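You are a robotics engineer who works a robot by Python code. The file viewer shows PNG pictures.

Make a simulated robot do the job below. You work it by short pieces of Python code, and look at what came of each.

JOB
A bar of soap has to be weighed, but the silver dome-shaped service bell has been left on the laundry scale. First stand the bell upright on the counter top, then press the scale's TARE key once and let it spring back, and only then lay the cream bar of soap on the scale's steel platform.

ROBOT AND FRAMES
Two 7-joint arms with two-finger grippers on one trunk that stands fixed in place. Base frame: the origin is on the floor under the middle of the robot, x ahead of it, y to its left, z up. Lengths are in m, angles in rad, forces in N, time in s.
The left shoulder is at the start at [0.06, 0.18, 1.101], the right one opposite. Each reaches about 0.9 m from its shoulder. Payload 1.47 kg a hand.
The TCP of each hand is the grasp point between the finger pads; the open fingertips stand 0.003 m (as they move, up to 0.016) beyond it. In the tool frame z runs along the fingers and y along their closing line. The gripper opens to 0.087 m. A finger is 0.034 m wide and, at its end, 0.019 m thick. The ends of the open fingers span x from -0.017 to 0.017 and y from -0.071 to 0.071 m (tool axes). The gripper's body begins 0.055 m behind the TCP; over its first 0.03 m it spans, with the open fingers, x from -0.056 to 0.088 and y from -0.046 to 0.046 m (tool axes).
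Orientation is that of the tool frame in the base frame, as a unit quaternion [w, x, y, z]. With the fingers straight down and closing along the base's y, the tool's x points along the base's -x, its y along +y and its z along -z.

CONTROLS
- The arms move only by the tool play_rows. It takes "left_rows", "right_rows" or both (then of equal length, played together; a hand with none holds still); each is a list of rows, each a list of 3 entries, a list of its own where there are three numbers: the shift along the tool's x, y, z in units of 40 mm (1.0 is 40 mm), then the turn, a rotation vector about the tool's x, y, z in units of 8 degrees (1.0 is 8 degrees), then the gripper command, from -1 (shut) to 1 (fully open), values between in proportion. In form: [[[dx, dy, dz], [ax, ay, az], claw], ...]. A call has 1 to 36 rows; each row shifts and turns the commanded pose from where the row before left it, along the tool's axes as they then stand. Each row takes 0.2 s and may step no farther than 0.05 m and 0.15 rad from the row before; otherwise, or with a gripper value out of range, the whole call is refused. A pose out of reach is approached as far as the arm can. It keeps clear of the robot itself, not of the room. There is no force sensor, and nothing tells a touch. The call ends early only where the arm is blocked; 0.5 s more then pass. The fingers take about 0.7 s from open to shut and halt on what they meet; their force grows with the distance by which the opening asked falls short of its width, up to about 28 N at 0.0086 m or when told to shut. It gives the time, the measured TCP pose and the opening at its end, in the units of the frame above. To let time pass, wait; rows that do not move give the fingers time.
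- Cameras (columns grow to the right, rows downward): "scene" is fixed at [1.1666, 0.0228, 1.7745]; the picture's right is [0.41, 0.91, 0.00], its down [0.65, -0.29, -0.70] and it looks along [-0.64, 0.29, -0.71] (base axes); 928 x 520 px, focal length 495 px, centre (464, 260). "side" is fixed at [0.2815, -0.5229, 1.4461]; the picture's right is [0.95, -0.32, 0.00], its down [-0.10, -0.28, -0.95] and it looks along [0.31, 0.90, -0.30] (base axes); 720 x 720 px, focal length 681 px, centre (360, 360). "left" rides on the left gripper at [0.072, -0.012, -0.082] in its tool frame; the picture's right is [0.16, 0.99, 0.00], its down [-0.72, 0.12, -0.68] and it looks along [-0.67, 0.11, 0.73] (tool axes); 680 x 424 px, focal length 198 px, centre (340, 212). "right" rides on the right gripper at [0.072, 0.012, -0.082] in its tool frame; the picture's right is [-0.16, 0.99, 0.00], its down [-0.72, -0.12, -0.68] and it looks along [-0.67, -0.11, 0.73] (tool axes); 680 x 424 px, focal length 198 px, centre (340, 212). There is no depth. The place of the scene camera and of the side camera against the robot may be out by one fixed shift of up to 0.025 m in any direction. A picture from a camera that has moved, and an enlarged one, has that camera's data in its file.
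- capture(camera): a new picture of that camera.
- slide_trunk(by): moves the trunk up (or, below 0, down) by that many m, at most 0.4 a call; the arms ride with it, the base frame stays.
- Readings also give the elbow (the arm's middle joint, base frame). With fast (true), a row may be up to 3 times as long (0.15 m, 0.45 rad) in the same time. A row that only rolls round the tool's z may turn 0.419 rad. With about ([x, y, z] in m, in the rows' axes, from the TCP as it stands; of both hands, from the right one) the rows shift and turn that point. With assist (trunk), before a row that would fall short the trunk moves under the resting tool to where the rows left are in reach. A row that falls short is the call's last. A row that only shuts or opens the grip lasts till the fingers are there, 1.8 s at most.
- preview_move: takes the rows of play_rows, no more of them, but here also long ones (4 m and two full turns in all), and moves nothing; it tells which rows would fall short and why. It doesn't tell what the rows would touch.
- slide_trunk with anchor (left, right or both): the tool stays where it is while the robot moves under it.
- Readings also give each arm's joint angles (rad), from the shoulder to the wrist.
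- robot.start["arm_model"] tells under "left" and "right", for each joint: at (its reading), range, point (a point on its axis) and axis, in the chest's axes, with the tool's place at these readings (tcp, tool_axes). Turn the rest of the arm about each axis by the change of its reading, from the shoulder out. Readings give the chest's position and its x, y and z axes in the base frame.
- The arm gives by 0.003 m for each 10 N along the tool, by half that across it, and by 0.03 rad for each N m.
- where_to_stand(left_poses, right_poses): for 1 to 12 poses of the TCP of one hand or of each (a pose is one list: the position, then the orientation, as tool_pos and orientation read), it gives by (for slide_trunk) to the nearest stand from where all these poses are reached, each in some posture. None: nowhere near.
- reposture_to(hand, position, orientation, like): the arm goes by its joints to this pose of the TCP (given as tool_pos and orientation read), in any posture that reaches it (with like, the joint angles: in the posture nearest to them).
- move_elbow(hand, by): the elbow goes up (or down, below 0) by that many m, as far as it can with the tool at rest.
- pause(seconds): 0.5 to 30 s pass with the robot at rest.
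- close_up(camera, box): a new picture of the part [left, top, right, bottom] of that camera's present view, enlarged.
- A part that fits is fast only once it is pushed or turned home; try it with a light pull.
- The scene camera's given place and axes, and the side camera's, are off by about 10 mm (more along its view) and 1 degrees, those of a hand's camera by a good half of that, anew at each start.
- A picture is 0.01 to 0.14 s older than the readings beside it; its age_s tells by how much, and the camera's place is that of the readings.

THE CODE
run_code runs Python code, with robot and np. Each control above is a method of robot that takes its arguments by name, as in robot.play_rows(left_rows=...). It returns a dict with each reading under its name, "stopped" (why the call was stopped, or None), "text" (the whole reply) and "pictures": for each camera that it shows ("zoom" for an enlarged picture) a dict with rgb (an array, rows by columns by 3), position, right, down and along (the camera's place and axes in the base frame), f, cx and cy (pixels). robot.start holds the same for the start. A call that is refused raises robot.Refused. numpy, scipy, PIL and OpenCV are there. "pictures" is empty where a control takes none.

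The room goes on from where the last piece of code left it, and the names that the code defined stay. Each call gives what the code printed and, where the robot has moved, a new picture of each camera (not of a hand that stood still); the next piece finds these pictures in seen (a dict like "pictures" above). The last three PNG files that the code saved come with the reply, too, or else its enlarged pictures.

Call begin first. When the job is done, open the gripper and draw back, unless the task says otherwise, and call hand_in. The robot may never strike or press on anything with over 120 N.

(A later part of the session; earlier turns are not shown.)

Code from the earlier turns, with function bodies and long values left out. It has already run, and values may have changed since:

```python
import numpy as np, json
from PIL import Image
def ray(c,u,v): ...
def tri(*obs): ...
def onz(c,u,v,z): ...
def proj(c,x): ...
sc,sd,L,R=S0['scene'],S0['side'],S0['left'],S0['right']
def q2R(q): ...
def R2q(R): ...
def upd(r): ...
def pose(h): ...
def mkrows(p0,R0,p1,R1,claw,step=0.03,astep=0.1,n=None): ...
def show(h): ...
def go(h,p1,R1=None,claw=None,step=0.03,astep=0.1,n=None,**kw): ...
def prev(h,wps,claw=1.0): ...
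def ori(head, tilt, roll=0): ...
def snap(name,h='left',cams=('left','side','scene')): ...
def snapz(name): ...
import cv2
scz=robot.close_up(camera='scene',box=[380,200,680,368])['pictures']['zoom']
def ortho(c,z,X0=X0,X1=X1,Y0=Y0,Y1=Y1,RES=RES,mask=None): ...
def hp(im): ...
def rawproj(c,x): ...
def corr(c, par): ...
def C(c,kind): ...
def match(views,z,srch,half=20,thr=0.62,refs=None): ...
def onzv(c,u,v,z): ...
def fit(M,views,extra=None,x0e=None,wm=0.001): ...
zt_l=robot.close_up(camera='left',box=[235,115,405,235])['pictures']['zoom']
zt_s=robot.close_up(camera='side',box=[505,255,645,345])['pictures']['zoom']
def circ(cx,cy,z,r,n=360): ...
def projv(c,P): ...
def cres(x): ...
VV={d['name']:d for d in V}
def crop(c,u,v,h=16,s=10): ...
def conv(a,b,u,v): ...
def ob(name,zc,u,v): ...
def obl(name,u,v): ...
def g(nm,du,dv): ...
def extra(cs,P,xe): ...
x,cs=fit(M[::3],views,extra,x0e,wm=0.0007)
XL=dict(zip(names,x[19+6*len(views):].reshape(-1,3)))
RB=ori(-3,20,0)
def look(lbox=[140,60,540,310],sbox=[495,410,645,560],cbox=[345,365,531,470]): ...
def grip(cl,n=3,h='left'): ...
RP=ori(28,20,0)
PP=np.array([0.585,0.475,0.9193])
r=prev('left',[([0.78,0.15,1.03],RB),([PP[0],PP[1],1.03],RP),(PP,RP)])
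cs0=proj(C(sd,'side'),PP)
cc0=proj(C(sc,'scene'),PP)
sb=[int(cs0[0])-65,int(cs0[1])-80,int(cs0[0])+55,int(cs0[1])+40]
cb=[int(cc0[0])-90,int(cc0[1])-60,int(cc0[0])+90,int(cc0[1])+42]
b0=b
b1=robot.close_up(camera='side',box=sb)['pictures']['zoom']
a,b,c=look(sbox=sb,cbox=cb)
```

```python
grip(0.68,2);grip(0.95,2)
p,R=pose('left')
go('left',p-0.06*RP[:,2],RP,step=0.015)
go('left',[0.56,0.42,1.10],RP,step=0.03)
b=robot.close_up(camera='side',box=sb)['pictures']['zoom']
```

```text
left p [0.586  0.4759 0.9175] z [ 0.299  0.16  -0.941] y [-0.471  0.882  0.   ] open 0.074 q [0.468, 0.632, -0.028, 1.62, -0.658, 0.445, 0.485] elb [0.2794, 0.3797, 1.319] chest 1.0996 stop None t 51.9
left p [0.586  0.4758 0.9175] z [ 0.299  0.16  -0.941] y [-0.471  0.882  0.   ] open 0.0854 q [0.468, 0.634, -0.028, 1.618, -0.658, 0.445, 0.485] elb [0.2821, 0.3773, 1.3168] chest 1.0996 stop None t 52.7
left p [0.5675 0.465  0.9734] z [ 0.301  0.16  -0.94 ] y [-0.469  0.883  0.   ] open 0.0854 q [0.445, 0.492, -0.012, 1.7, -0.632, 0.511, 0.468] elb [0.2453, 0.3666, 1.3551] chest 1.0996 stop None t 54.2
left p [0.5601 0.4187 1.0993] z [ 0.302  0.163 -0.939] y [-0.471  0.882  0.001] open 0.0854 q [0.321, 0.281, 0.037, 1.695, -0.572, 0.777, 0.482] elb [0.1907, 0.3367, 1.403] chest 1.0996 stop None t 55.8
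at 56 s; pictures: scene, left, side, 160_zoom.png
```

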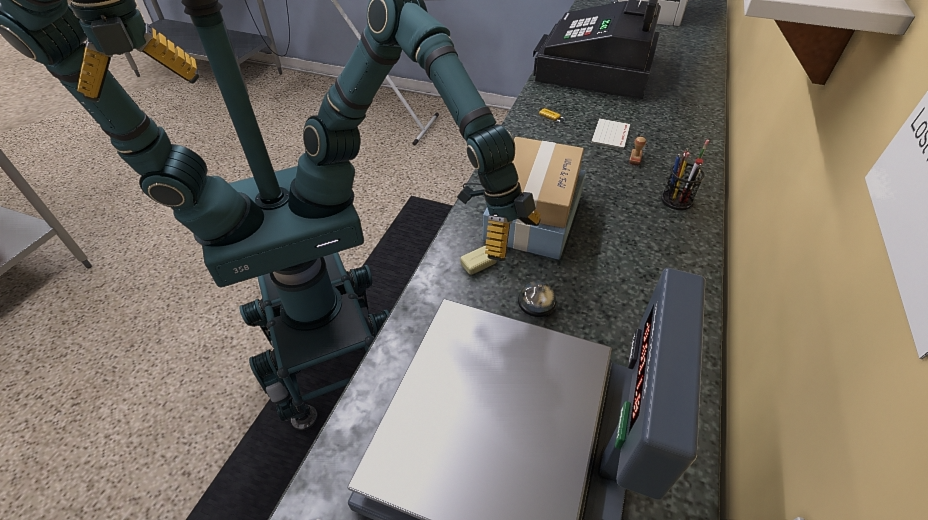

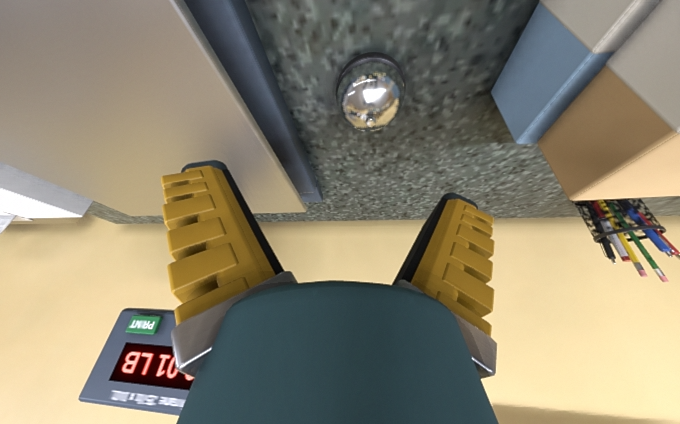

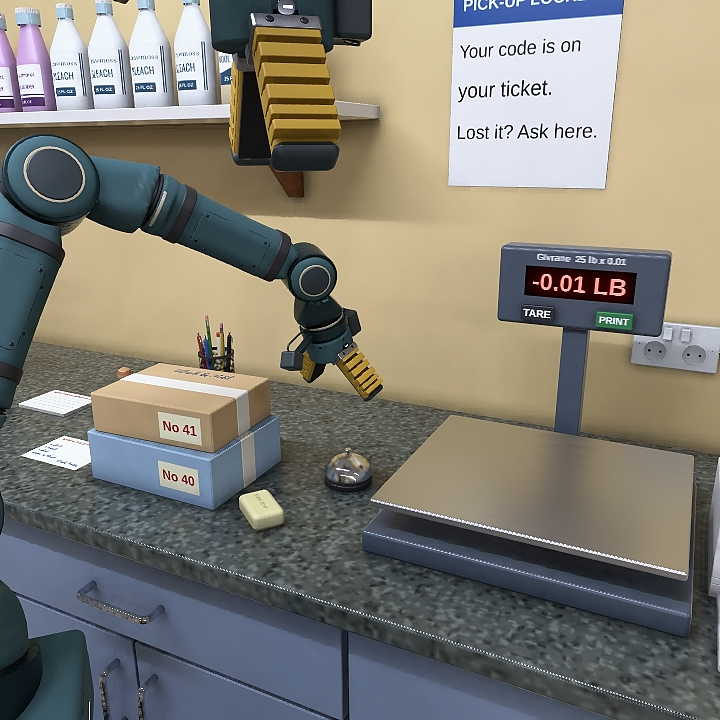

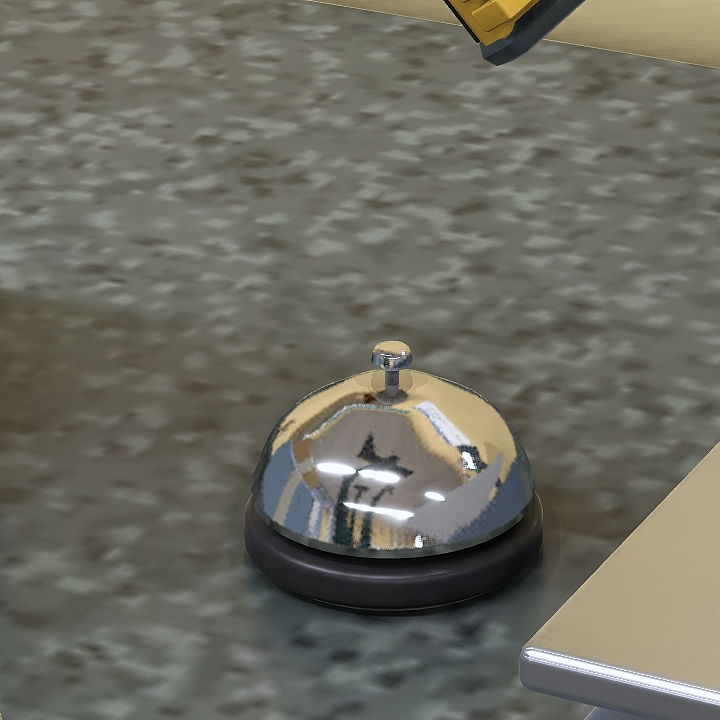

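```python
ztl=corr(C(zt_l,'left'),x[19+54:25+54]);zts=C(zt_s,'side')
nn=np.array([1,1,0])/2**.5;tt=np.array([1,-1,0])/2**.5
for nm,(l,s_) in {'Ttl':((445,193),(96,405)),'Ebr':((358,147),(232,454)),'Etr':((353,174),(233,418))}.items():
    P,e=tri((ztl,*l),(zts,*s_));print(nm,P,e,'n',round(P@nn,4),'t',round(P@tt,4))
for k in ('dTL','dTR','dBR','dBL'):print(k,(XL[k]@nn).round(4),(XL[k]@tt).round(4),XL[k][2].round(4))
zk=robot.close_up(camera='scene',box=[560,305,715,392])['pictures']['zoom']
Image.fromarray(zk['rgb']).save('k1.png')
go('left',[0.58,0.36,1.10],ori(20,40,0),claw=-1)
upd(robot.slide_trunk(by=0.085));show('left')
```

```text
Ttl [0.8803 0.4332 1.1877] [0.0002, 0.0002] n 0.9288 t 0.3161
Ebr [0.9114 0.402  1.1762] [0.0, 0.0] n 0.9287 t 0.3602
Etr [0.91   0.4008 1.1883] [0.0001, 0.0001] n 0.9269 t 0.3601
dTL 0.9377 0.313 1.2592
dTR 0.9361 0.4838 1.2593
dBR 0.936 0.484 1.2095
dBL 0.9362 0.3136 1.2094
left p [0.5791 0.3613 1.1019] z [ 0.603  0.22  -0.767] y [-0.34   0.94   0.002] open 0.0 q [0.103, 0.213, -0.105, 1.965, -1.155, 0.361, 1.018] elb [0.1715, 0.3173, 1.4212] chest 1.0996 stop None t 57.0
left p [0.5794 0.3611 1.1844] z [ 0.602  0.221 -0.767] y [-0.342  0.94   0.002] open 0.0 q [0.141, 0.215, -0.063, 1.967, -1.169, 0.368, 1.026] elb [0.1722, 0.3156, 1.5058] chest 1.185 stop None t 58.6
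at 59 s; pictures: scene, right, left, side, k1.png
```

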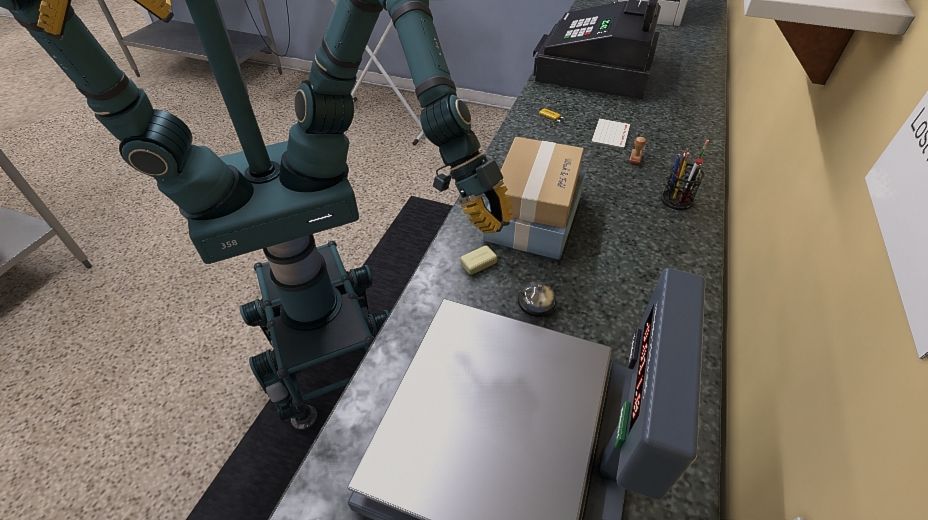

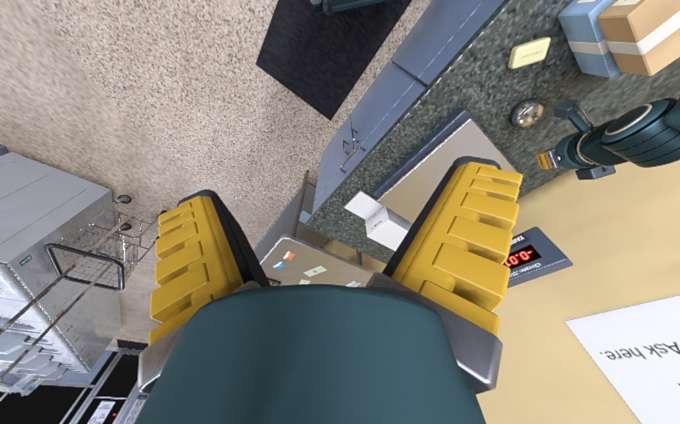

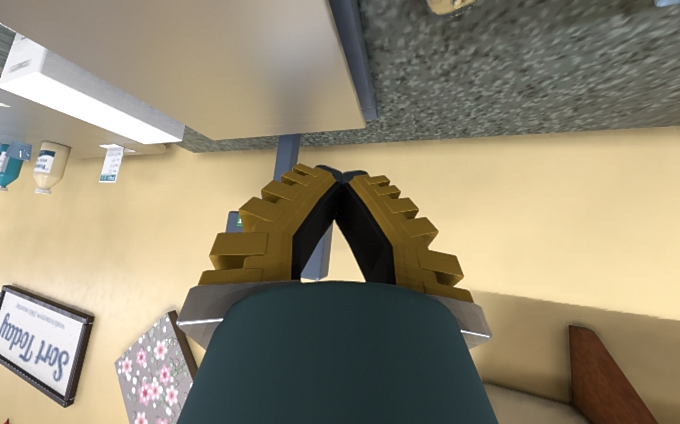

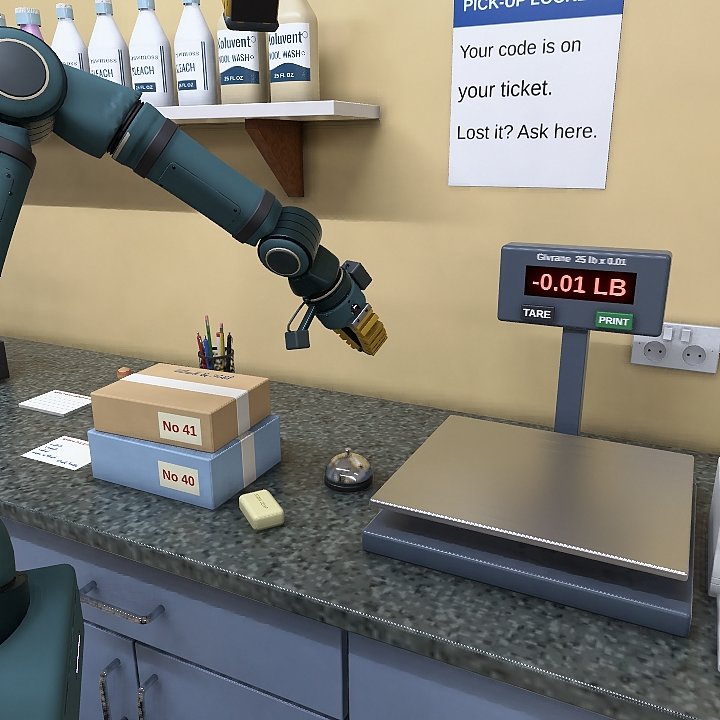

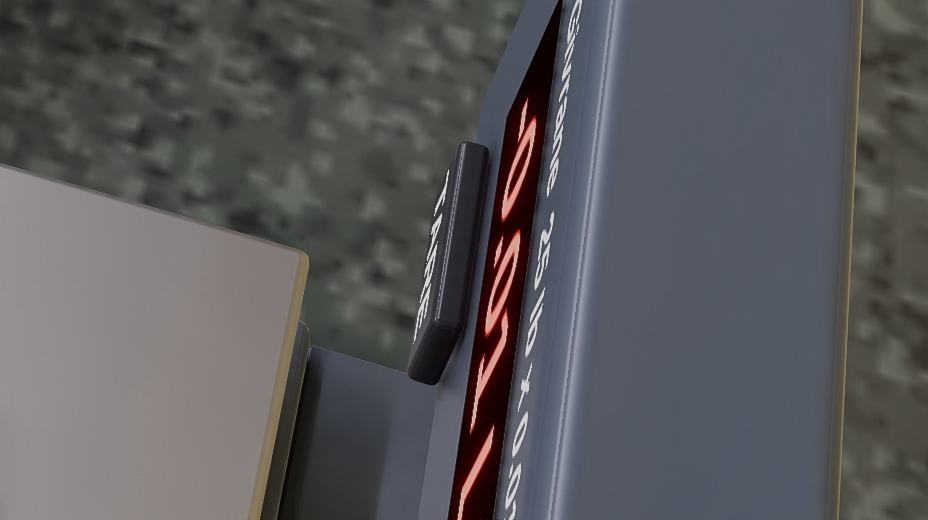

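```python
KC=0.9285*nn+0.3385*tt+[0,0,1.1822];print(KC)
def keypose(head,depth,tilt=90):
    R=ori(head,tilt,0)
    pts=[R@np.array([0,y_,z_]) for y_,z_ in((0.0105,0.016),(0.023,0.012))]
    lead=max(q@nn for q in pts)
    mid=R@np.array([0,0.012,0.015])
    p=KC-mid;p=p+nn*(KC@nn+depth-(p@nn+lead))
    return p,R
import io,contextlib
for head in (25,30,35,40):
    for dep in (0.008,0.016):
        p0,R=keypose(head,-0.05);p1,_=keypose(head,dep)
        p,Rc=pose('left');rows=mkrows(p,Rc,[0.72,0.36,1.18],R,-1,0.05,0.15)+mkrows(np.array([0.72,0.36,1.18]),R,p0,R,-1)+mkrows(p0,R,p1,R,-1,0.01)
        r=robot.preview_move(left_rows=rows)
        w=p1-0.1924*R[:,2]
        print(head,dep,p1.round(4),'wrist dist',np.linalg.norm(w-[0.06,0.179,1.185]).round(4),len(rows),r['text'])
```

```text
[0.89590429 0.417193   1.1822    ]
25 0.008 [0.8924 0.405  1.1822] wrist dist 0.6737 17 every row is in reach
25 0.016 [0.898  0.4106 1.1822] wrist dist 0.6805 18 every row is in reach
30 0.008 [0.8942 0.4045 1.1822] wrist dist 0.68 17 every row is in reach
30 0.016 [0.8998 0.4102 1.1822] wrist dist 0.6866 18 every row is in reach
35 0.008 [0.8956 0.4039 1.1822] wrist dist 0.6877 18 every row is in reach
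35 0.016 [0.9013 0.4096 1.1822] wrist dist 0.6942 19 every row is in reach
40 0.008 [0.8972 0.4034 1.1822] wrist dist 0.6971 18 every row is in reach
40 0.016 [0.9028 0.4091 1.1822] wrist dist 0.7035 19 every row is in reach
at 59 s; pictures: scene, side
```

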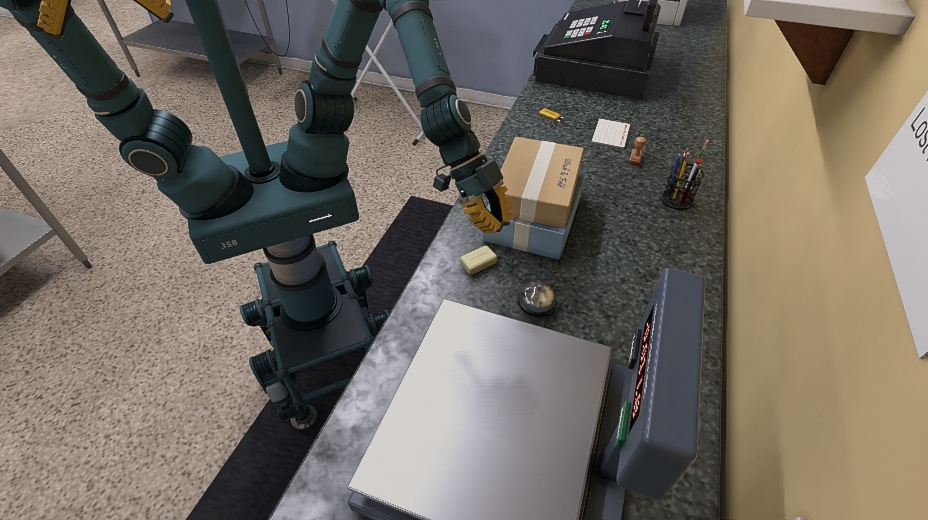

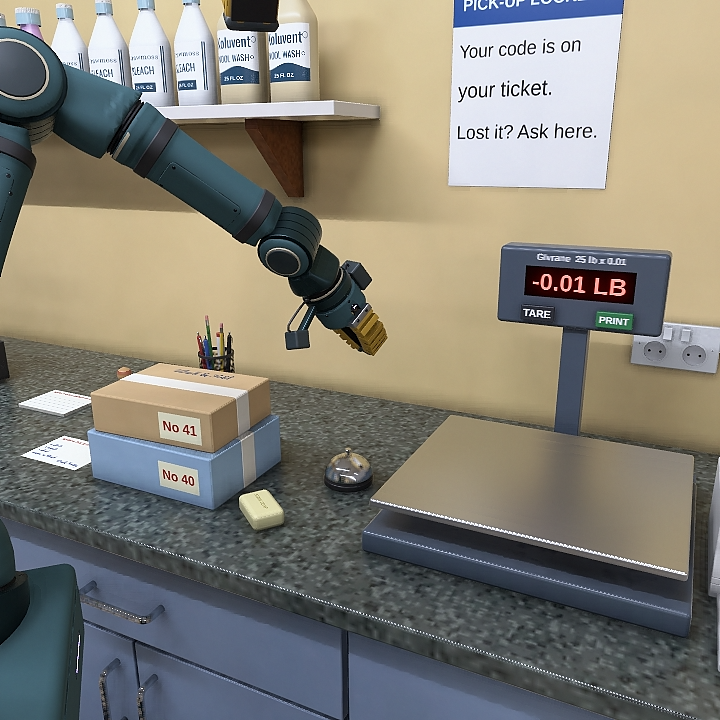

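```python
pk,RK=keypose(30,-0.04)
go('left',[0.72,0.35,1.18],RK,step=0.02,astep=0.08)
go('left',pk,RK,step=0.02)
KB=dict(lbox=[230,110,460,254],sbox=[465,255,585,375],cbox=[530,300,685,387])
a,b,c=look(**KB)
```

```text
left p [0.7206 0.3499 1.1812] z [0.864 0.503 0.007] y [-0.503  0.864 -0.002] open 0.0 q [0.159, 0.682, 0.023, 1.782, -2.754, 1.119, 2.58] elb [0.3149, 0.3055, 1.4156] chest 1.1851 stop None t 61.5
left p [0.8588 0.3701 1.1844] z [ 0.866  0.5   -0.003] y [-0.5    0.866  0.001] open 0.0 q [0.154, 1.002, 0.028, 1.089, -2.632, 0.775, 2.368] elb [0.3819, 0.2789, 1.3247] chest 1.1846 stop None t 63.5
at 64 s; pictures: scene, left, side, 177_zoom.png, 178_zoom.png, 179_zoom.png
```

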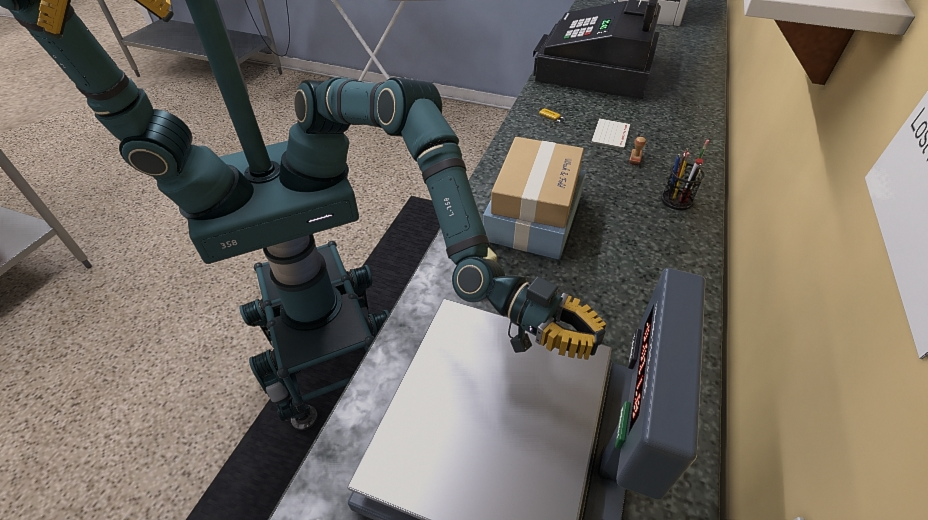

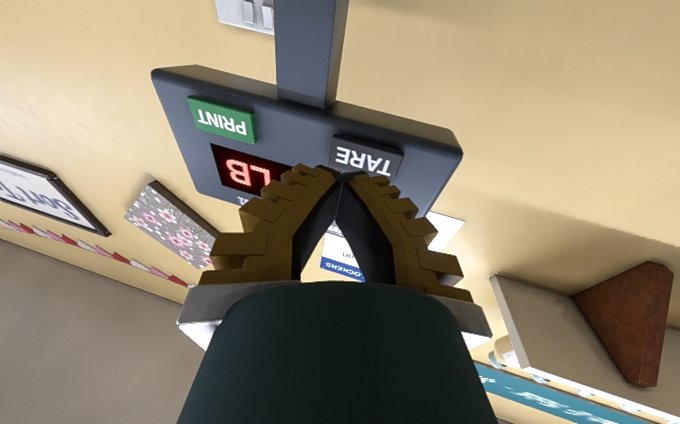

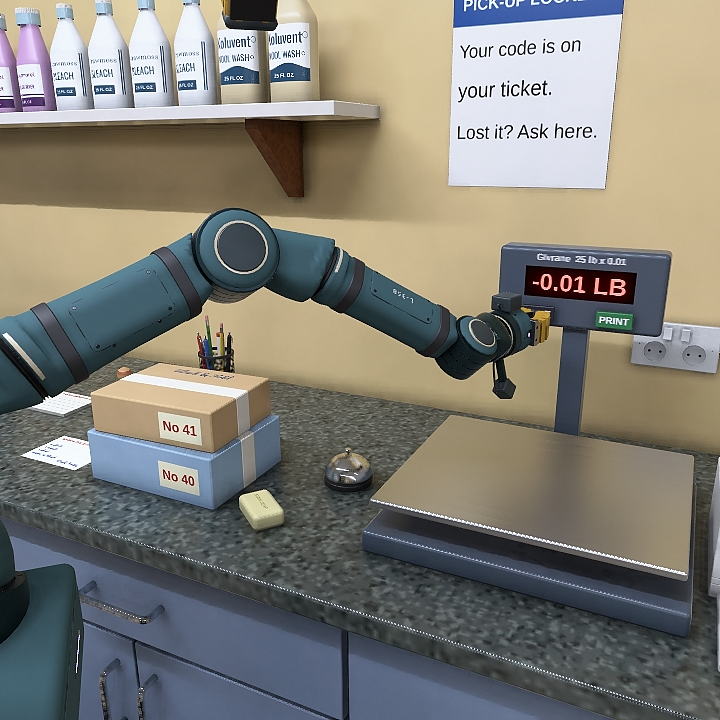

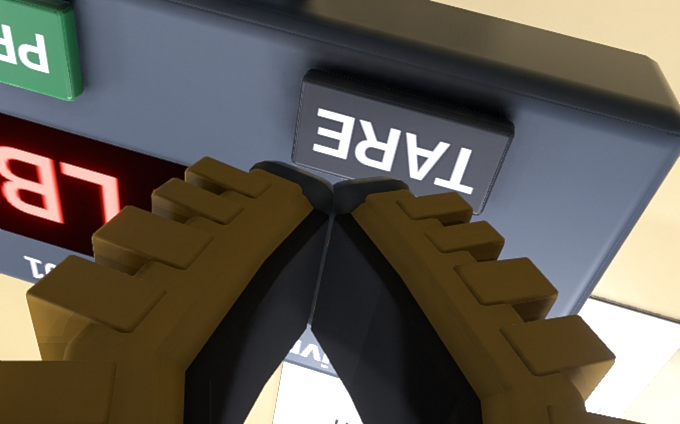

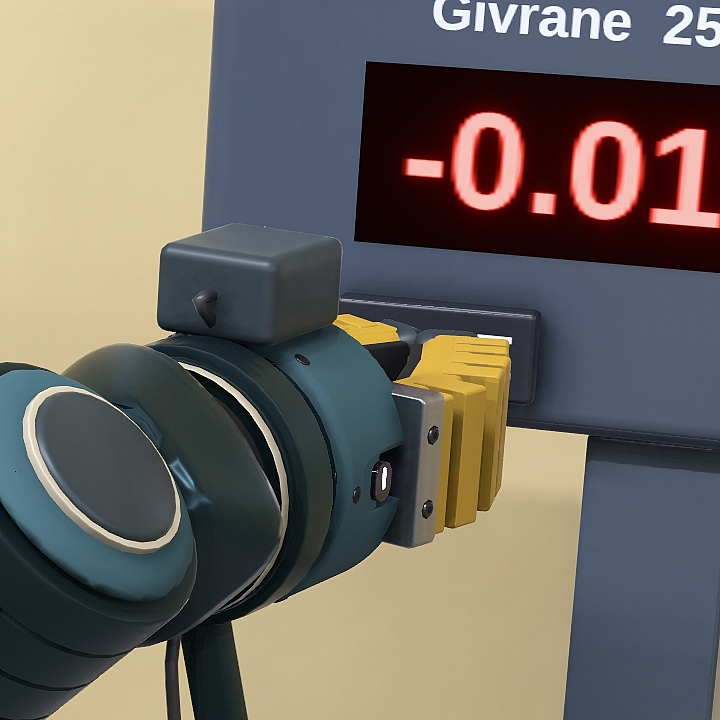

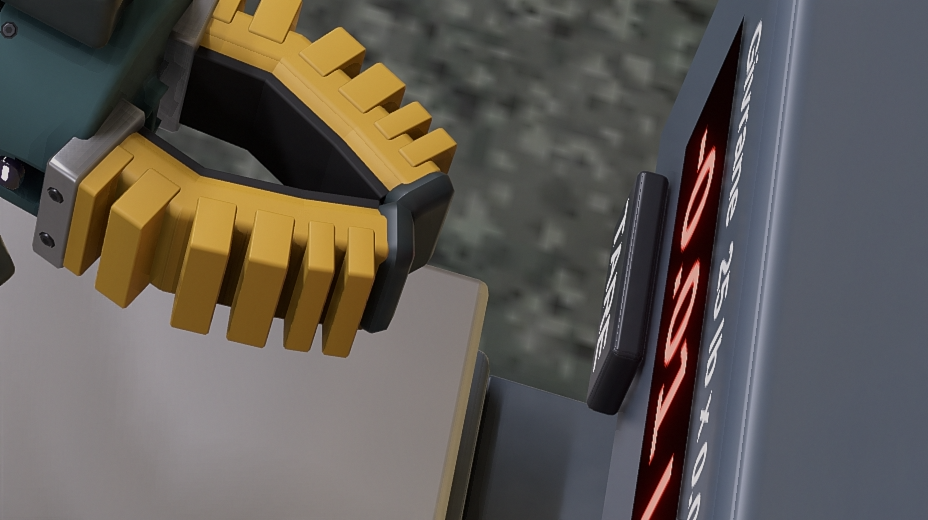

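```python
print(proj(C(a,'left'),KC),proj(C(c,'scene'),KC))
pk,_=keypose(30,-0.008)
go('left',pk,RK,step=0.008)
def depth():
    p,R=pose('left');q=p+R@[0,0.0105,0.016];return round(q@nn-KC@nn,4),round(q@tt-KC@tt,4),round(q[2]-KC[2],4)
print(depth())
a,b,c=look(**KB)
```

```text
[393.  151.3] [609.8 285.5]
left p [0.8832 0.3948 1.1813] z [ 0.867  0.499 -0.006] y [-0.499  0.867  0.   ] open 0.0 q [0.178, 1.101, 0.023, 0.866, -2.597, 0.654, 2.309] elb [0.3988, 0.2794, 1.2898] chest 1.1846 stop None t 64.9
(np.float64(-0.0066), np.float64(0.0009), np.float64(-0.001))
at 65 s; pictures: scene, left, side, 182_zoom.png, 183_zoom.png, 184_zoom.png
```

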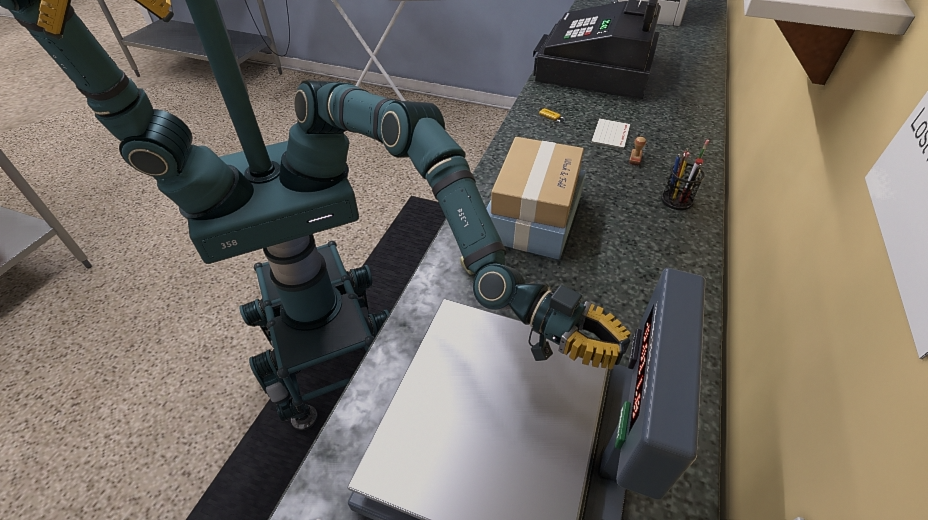

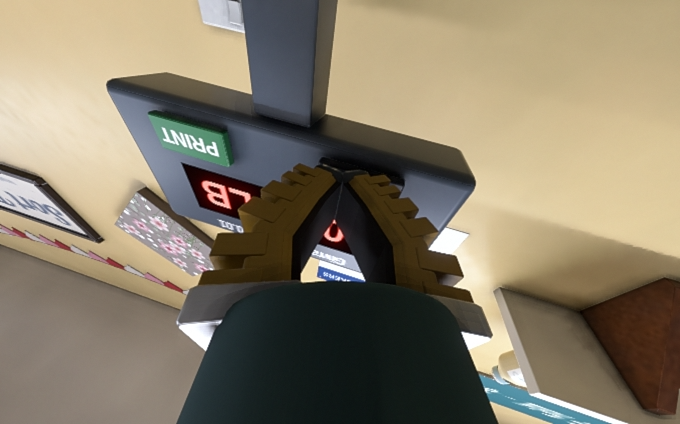

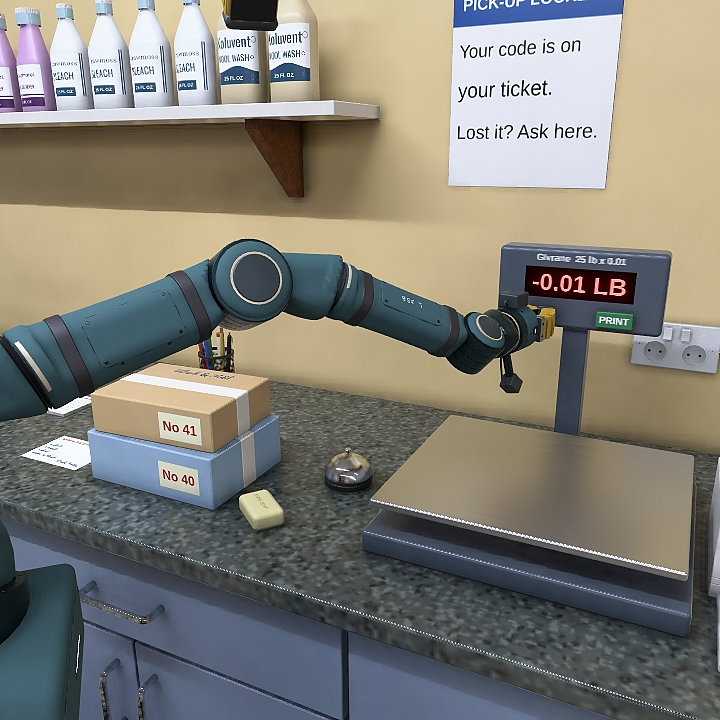

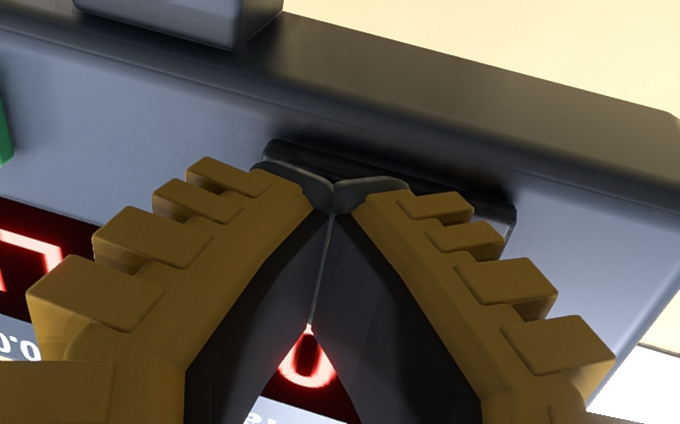

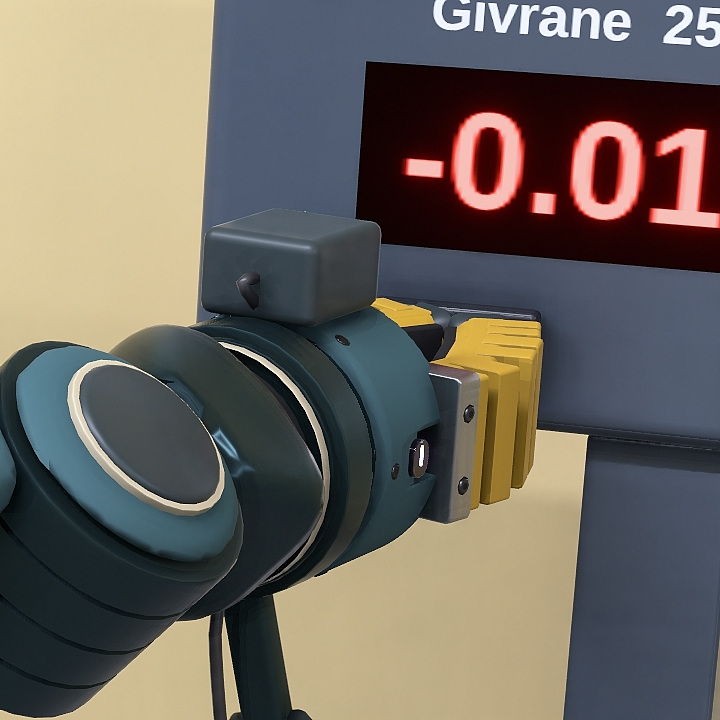

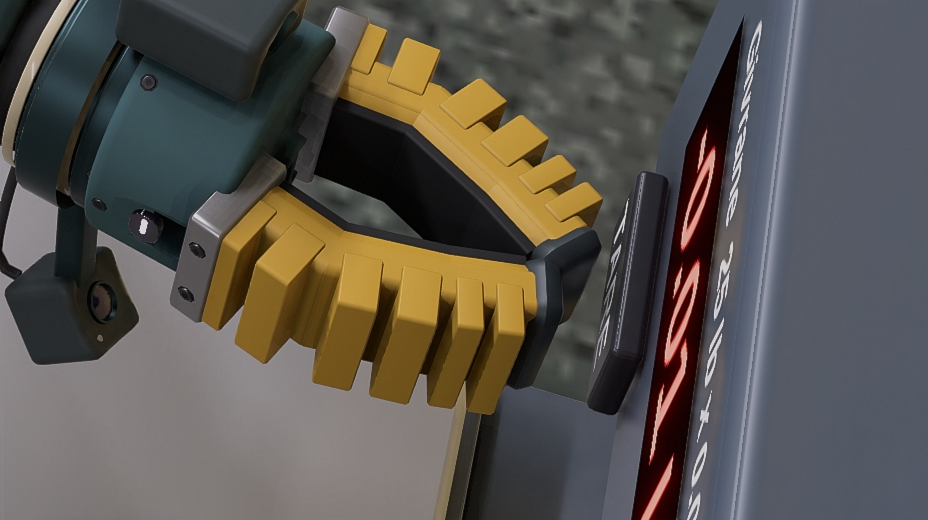

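```python
c0=c
p,R=pose('left')
go('left',p+nn*0.0126,R,n=5)
print(depth())
c=robot.close_up(camera='scene',box=KB['cbox'])['pictures']['zoom']
Image.fromarray(np.hstack([c0['rgb'][100:460,480:780],c['rgb'][100:460,480:780]])).resize((1200,720)).save('k2.png')
```

```text
left p [0.8902 0.4008 1.1809] z [ 0.865  0.501 -0.002] y [-0.501  0.865  0.002] open 0.0 q [0.185, 1.138, 0.021, 0.784, -2.574, 0.614, 2.278] elb [0.3996, 0.2776, 1.2785] chest 1.1846 stop None t 66.3
(np.float64(0.0025), np.float64(0.0015), np.float64(-0.0013))
at 66 s; pictures: scene, left, side, k2.png
```

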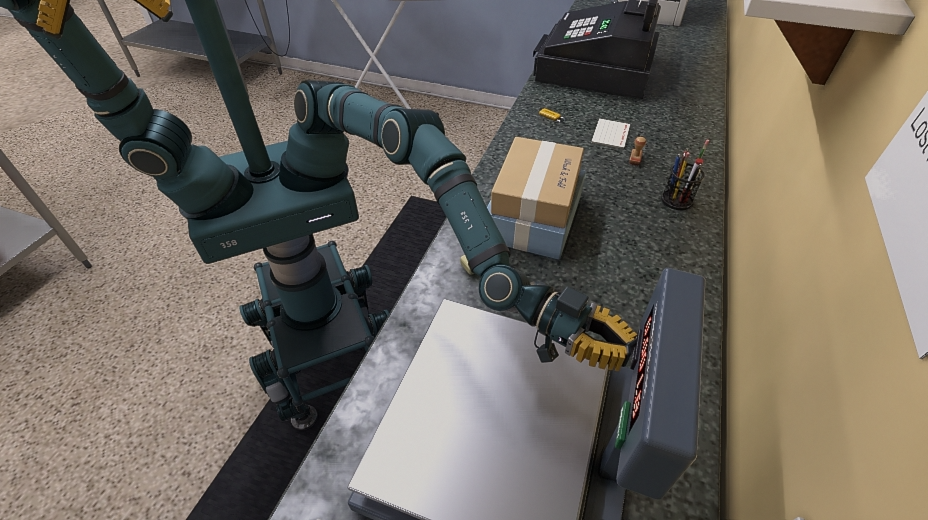

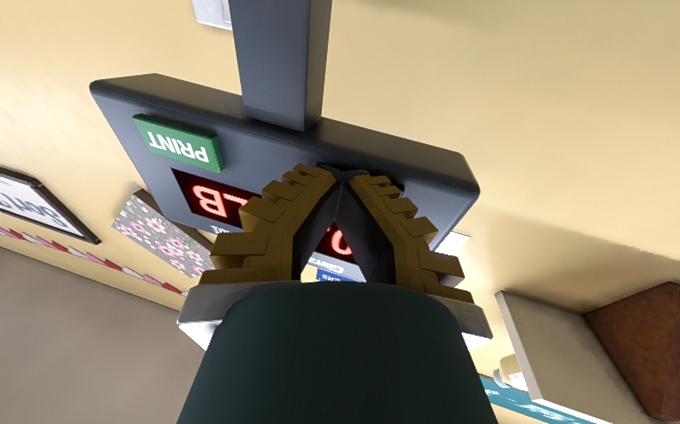

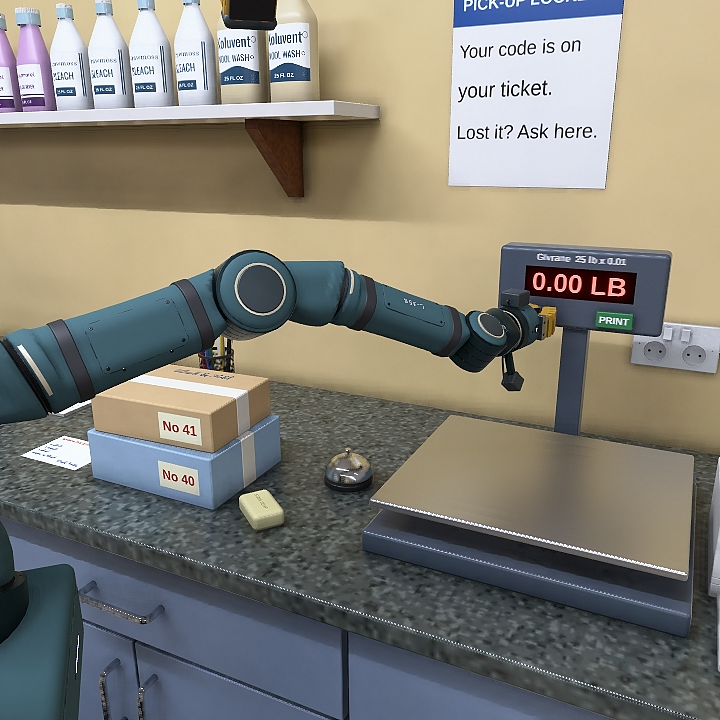

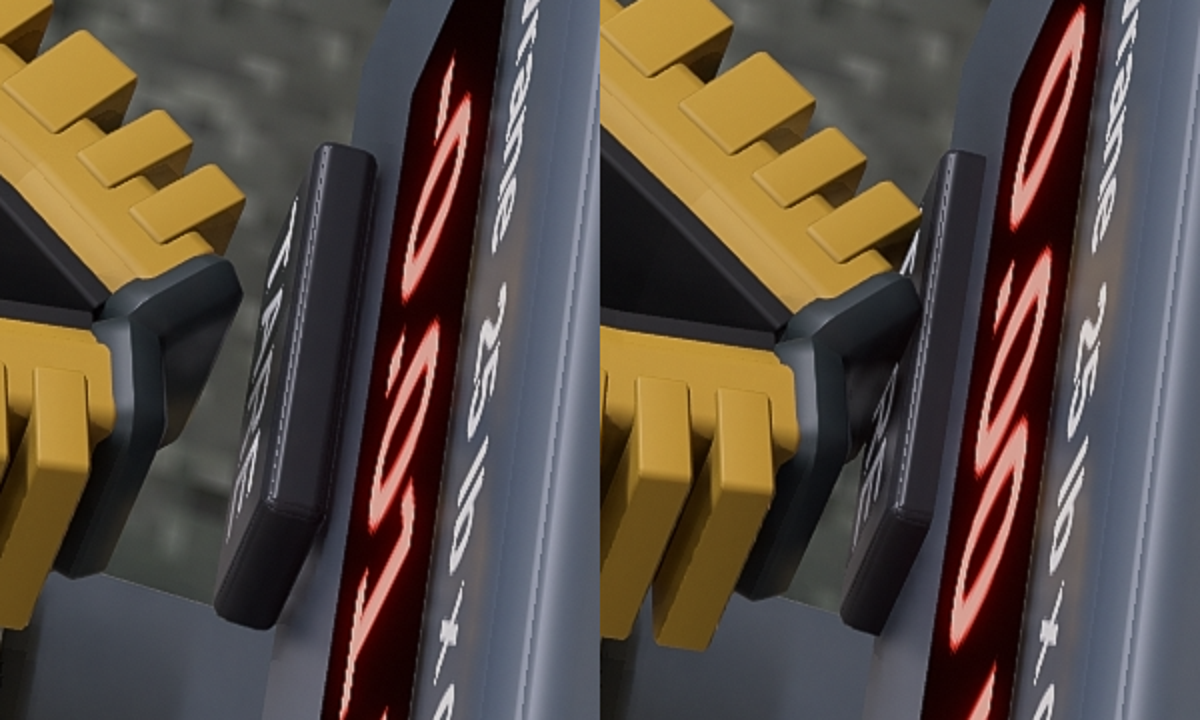

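```python
p,R=pose('left')
go('left',p-nn*0.05,R,n=4)
go('left',[0.74,0.34,1.18],RK,step=0.025)
c2=robot.close_up(camera='scene',box=KB['cbox'])['pictures']['zoom']
Image.fromarray(np.hstack([k['rgb'][100:460,480:780] for k in (c0,c,c2)])).save('k3.png')
zs_s=robot.close_up(camera='side',box=[200,450,320,570])['pictures']['zoom']
```

```text
left p [0.8565 0.3682 1.1803] z [0.866 0.5   0.   ] y [-0.5    0.866  0.   ] open 0.0 q [0.155, 1.005, 0.031, 1.093, -2.639, 0.784, 2.374] elb [0.3858, 0.2824, 1.3224] chest 1.1846 stop None t 67.6
left p [0.7397 0.3395 1.179 ] z [0.866 0.5   0.   ] y [-0.5    0.866  0.   ] open 0.0 q [0.141, 0.724, 0.03, 1.71, -2.723, 1.091, 2.546] elb [0.3277, 0.2992, 1.4066] chest 1.1844 stop None t 69.1
at 69 s; pictures: scene, left, side, k3.png
```

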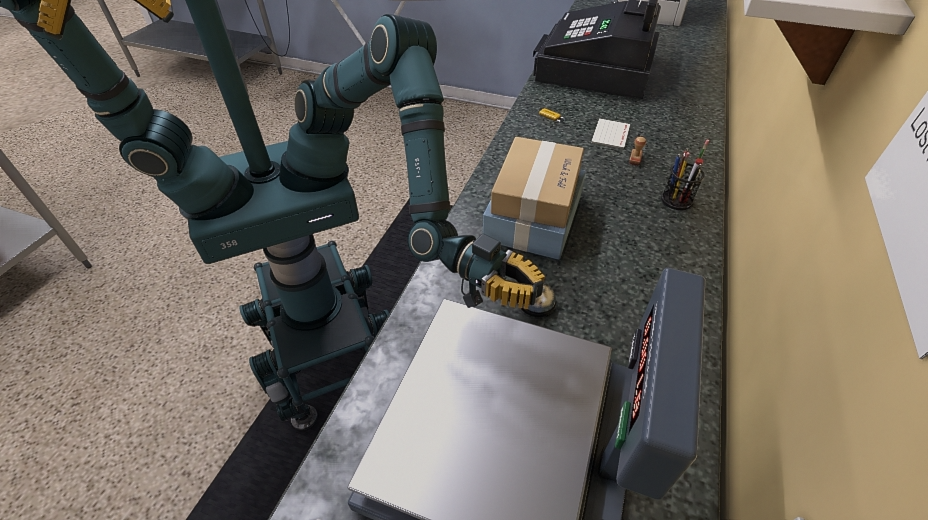

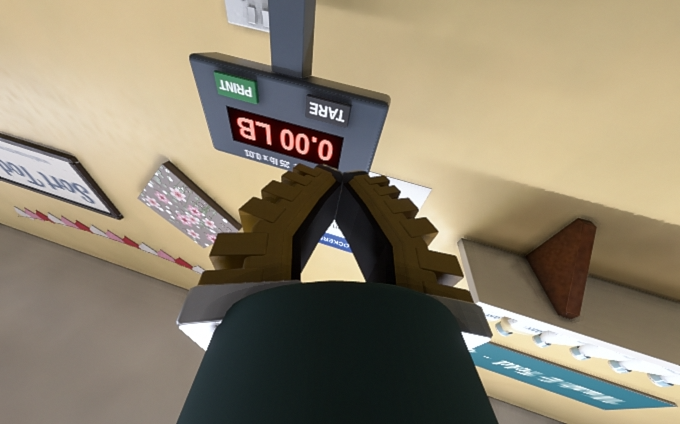

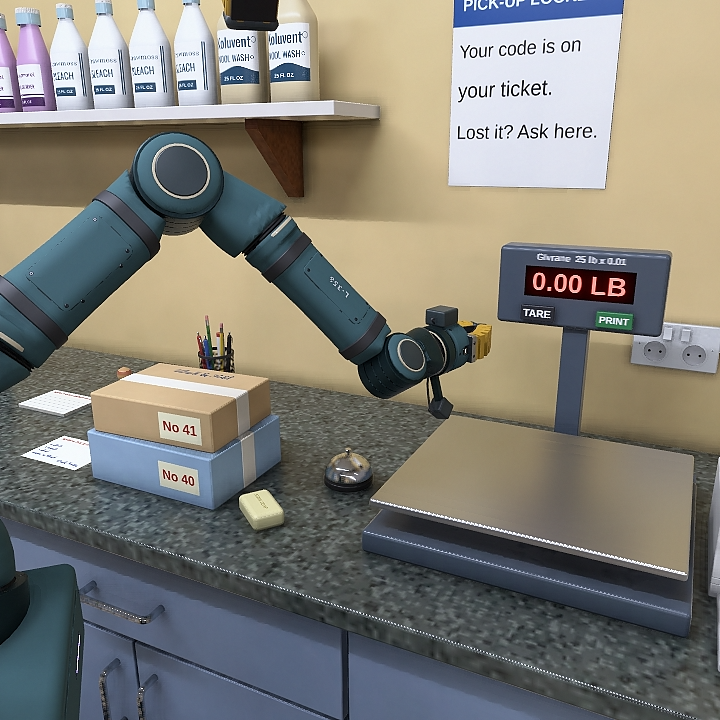

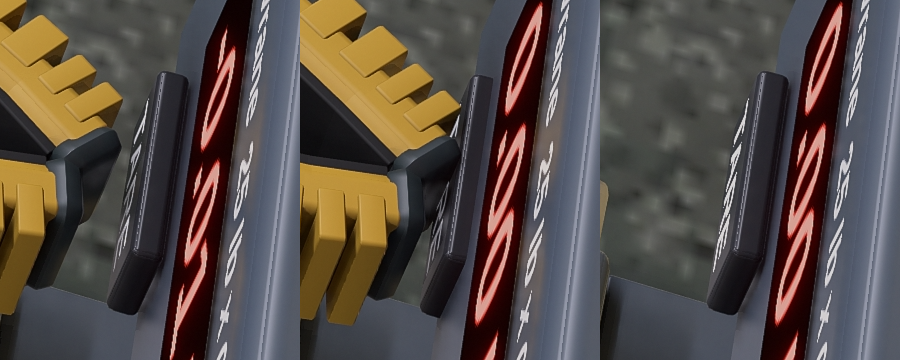

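```python
cS=C(zs_s,'side');cC=C(scz,'scene')
def grid(im,X0,Y1,RES):
    im=im.copy()
    for xx in np.arange(np.ceil(X0/0.02)*0.02,X0+im.shape[1]*RES,0.02):
        u=int(round((xx-X0)/RES));cv2.line(im,(u,0),(u,im.shape[0]),(255,0,0),1);cv2.putText(im,'%.2f'%xx,(u+2,12),0,0.4,(255,255,255))
    for yy in np.arange(np.floor(Y1/0.02)*0.02,Y1-im.shape[0]*RES,-0.02):
        v=int(round((Y1-yy)/RES));cv2.line(im,(0,v),(im.shape[1],v),(255,0,0),1);cv2.putText(im,'%.2f'%yy,(2,v-2),0,0.4,(255,255,255))
    return im
ims=[grid(ortho(k,0.923,0.35,0.49,0.34,0.48,0.0003),0.35,0.48,0.0003) for k in (cS,cC,C(VV['b']['leftz'],'left'))]
Image.fromarray(np.hstack(ims)).save('s1.png')
print('blue top near corner',tri((C(sd,'side'),212,456),(C(sc,'scene'),484,212),(C(VV['b']['left'],'left'),469,143)))
print('brown top near corner',tri((C(sd,'side'),211,395),(C(sc,'scene'),492,191),(C(VV['b']['left'],'left'),497,187)))
print('brown top far corner',tri((C(sd,'side'),270,377),(C(sc,'scene'),571,207)))
print('blue bottom', onz(C(sd,'side'),214,510,0.898),onz(C(sd,'side'),281,461,0.898))
```

```text
blue top near corner (array([0.3574, 0.4495, 0.9951]), [0.0003, 0.0036, 0.0033])
brown top near corner (array([0.3692, 0.4597, 1.0775]), [0.0129, 0.0085, 0.008])
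brown top far corner (array([0.483 , 0.6049, 1.0576]), [0.001, 0.001])
blue bottom [0.3549 0.4569 0.898 ] [0.4934 0.5948 0.898 ]
at 69 s; pictures: s1.png
```

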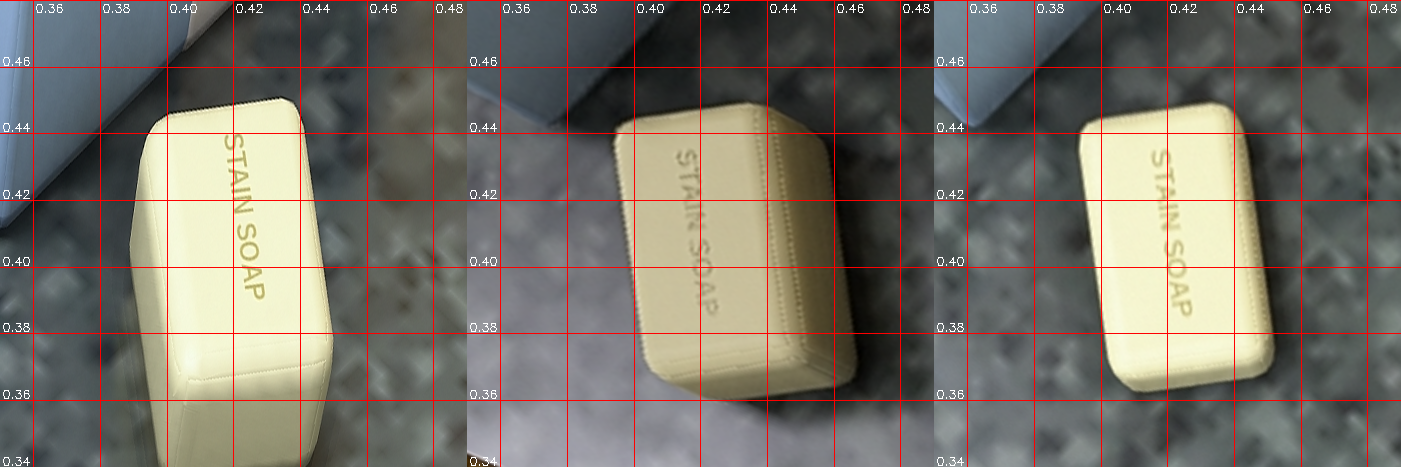

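```python
go('left',[0.58,0.34,1.22],ori(25,30,0),step=0.025,astep=0.09)
upd(robot.slide_trunk(by=-0.085));show('left')
RS=ori(97,22,0);PS=np.array([0.4225,0.4085,0.9225])
RW=ori(5,22,0);PW=np.array([0.79,0.25,0.9225+0.9815-0.898])
r=prev('left',[(PS-0.13*RS[:,2],RS),(PS,RS),(PS-0.13*RS[:,2],RS),(PW+[0,0,0.035],RW),(PW,RW)])
if 'every row' in r['text']:
    go('left',PS-0.13*RS[:,2],RS,claw=0.55,step=0.025,astep=0.1)
```

```text
left p [0.5806 0.3397 1.2215] z [ 0.454  0.209 -0.866] y [-0.42   0.907 -0.002] open 0.0 q [0.195, 0.223, 0.112, 1.806, -0.826, 0.696, 0.796] elb [0.1786, 0.3159, 1.5048] chest 1.1844 stop None t 72.0
left p [0.5792 0.3401 1.1373] z [ 0.454  0.211 -0.866] y [-0.422  0.906 -0.   ] open 0.0 q [0.182, 0.225, 0.096, 1.81, -0.824, 0.691, 0.796] elb [0.172, 0.3152, 1.4201] chest 1.1033 stop None t 73.6
27 every row is in reach
left p [0.4286 0.3611 1.0435] z [-0.04   0.372 -0.927] y [-0.993 -0.114 -0.004] open 0.0685 q [0.065, 0.202, -0.108, 2.114, -0.904, 0.969, 2.115] elb [0.1671, 0.309, 1.4251] chest 1.1031 stop None t 76.5
at 77 s; pictures: scene, right, left, side
```

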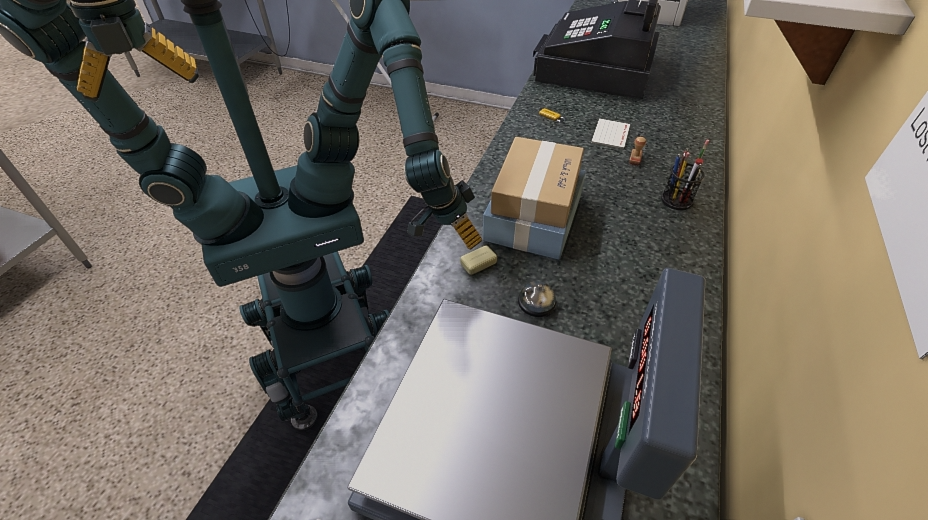

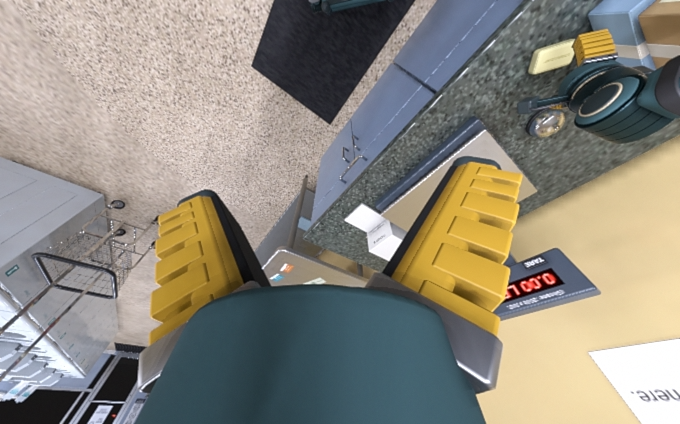

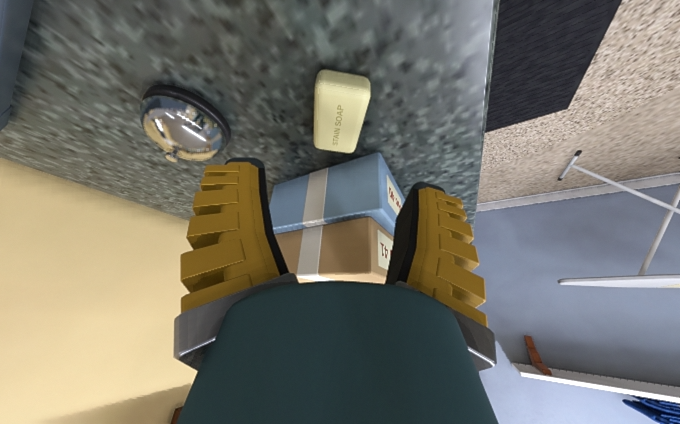

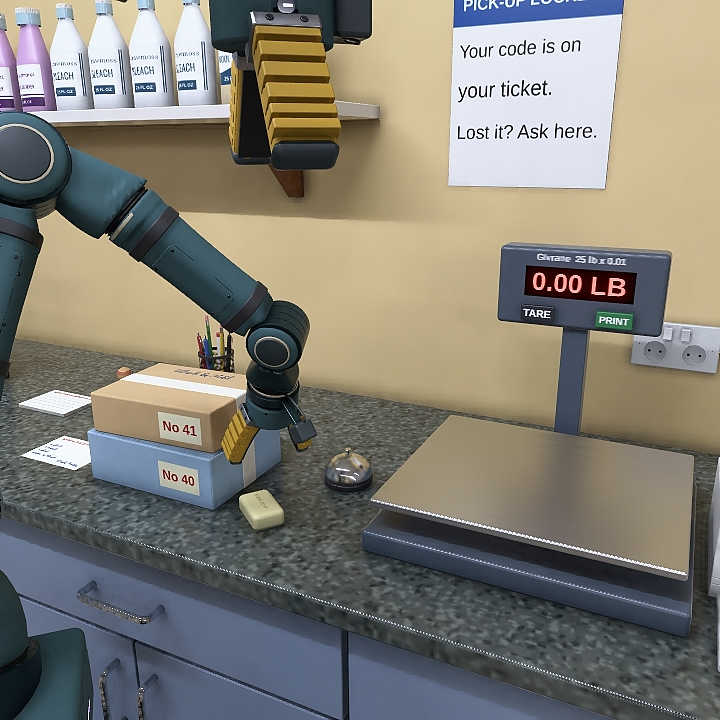

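```python
print(proj(C(seen['left'],'left'),[0.4225,0.4085,0.9256]))
go('left',PS-0.04*RS[:,2],RS,step=0.02)
go('left',PS,RS,step=0.01)
SB=dict(lbox=[170,70,510,282],sbox=[195,420,335,560],cbox=[390,205,568,305])
a,b,c=look(**SB)
```

```text
[337.9 127.6]
left p [0.4236 0.3921 0.959 ] z [-0.047  0.371 -0.927] y [-0.992 -0.124  0.   ] open 0.0685 q [0.141, 0.36, -0.201, 2.149, -1.058, 0.749, 2.229] elb [0.2191, 0.3184, 1.4002] chest 1.1032 stop None t 78.0
left p [0.4236 0.4096 0.9228] z [-0.05   0.368 -0.928] y [-0.992 -0.127  0.003] open 0.0685 q [0.173, 0.445, -0.243, 2.135, -1.131, 0.658, 2.281] elb [0.2431, 0.3263, 1.3798] chest 1.1031 stop None t 79.4
at 79 s; pictures: scene, left, side, 201_zoom.png, 202_zoom.png, 203_zoom.png
```

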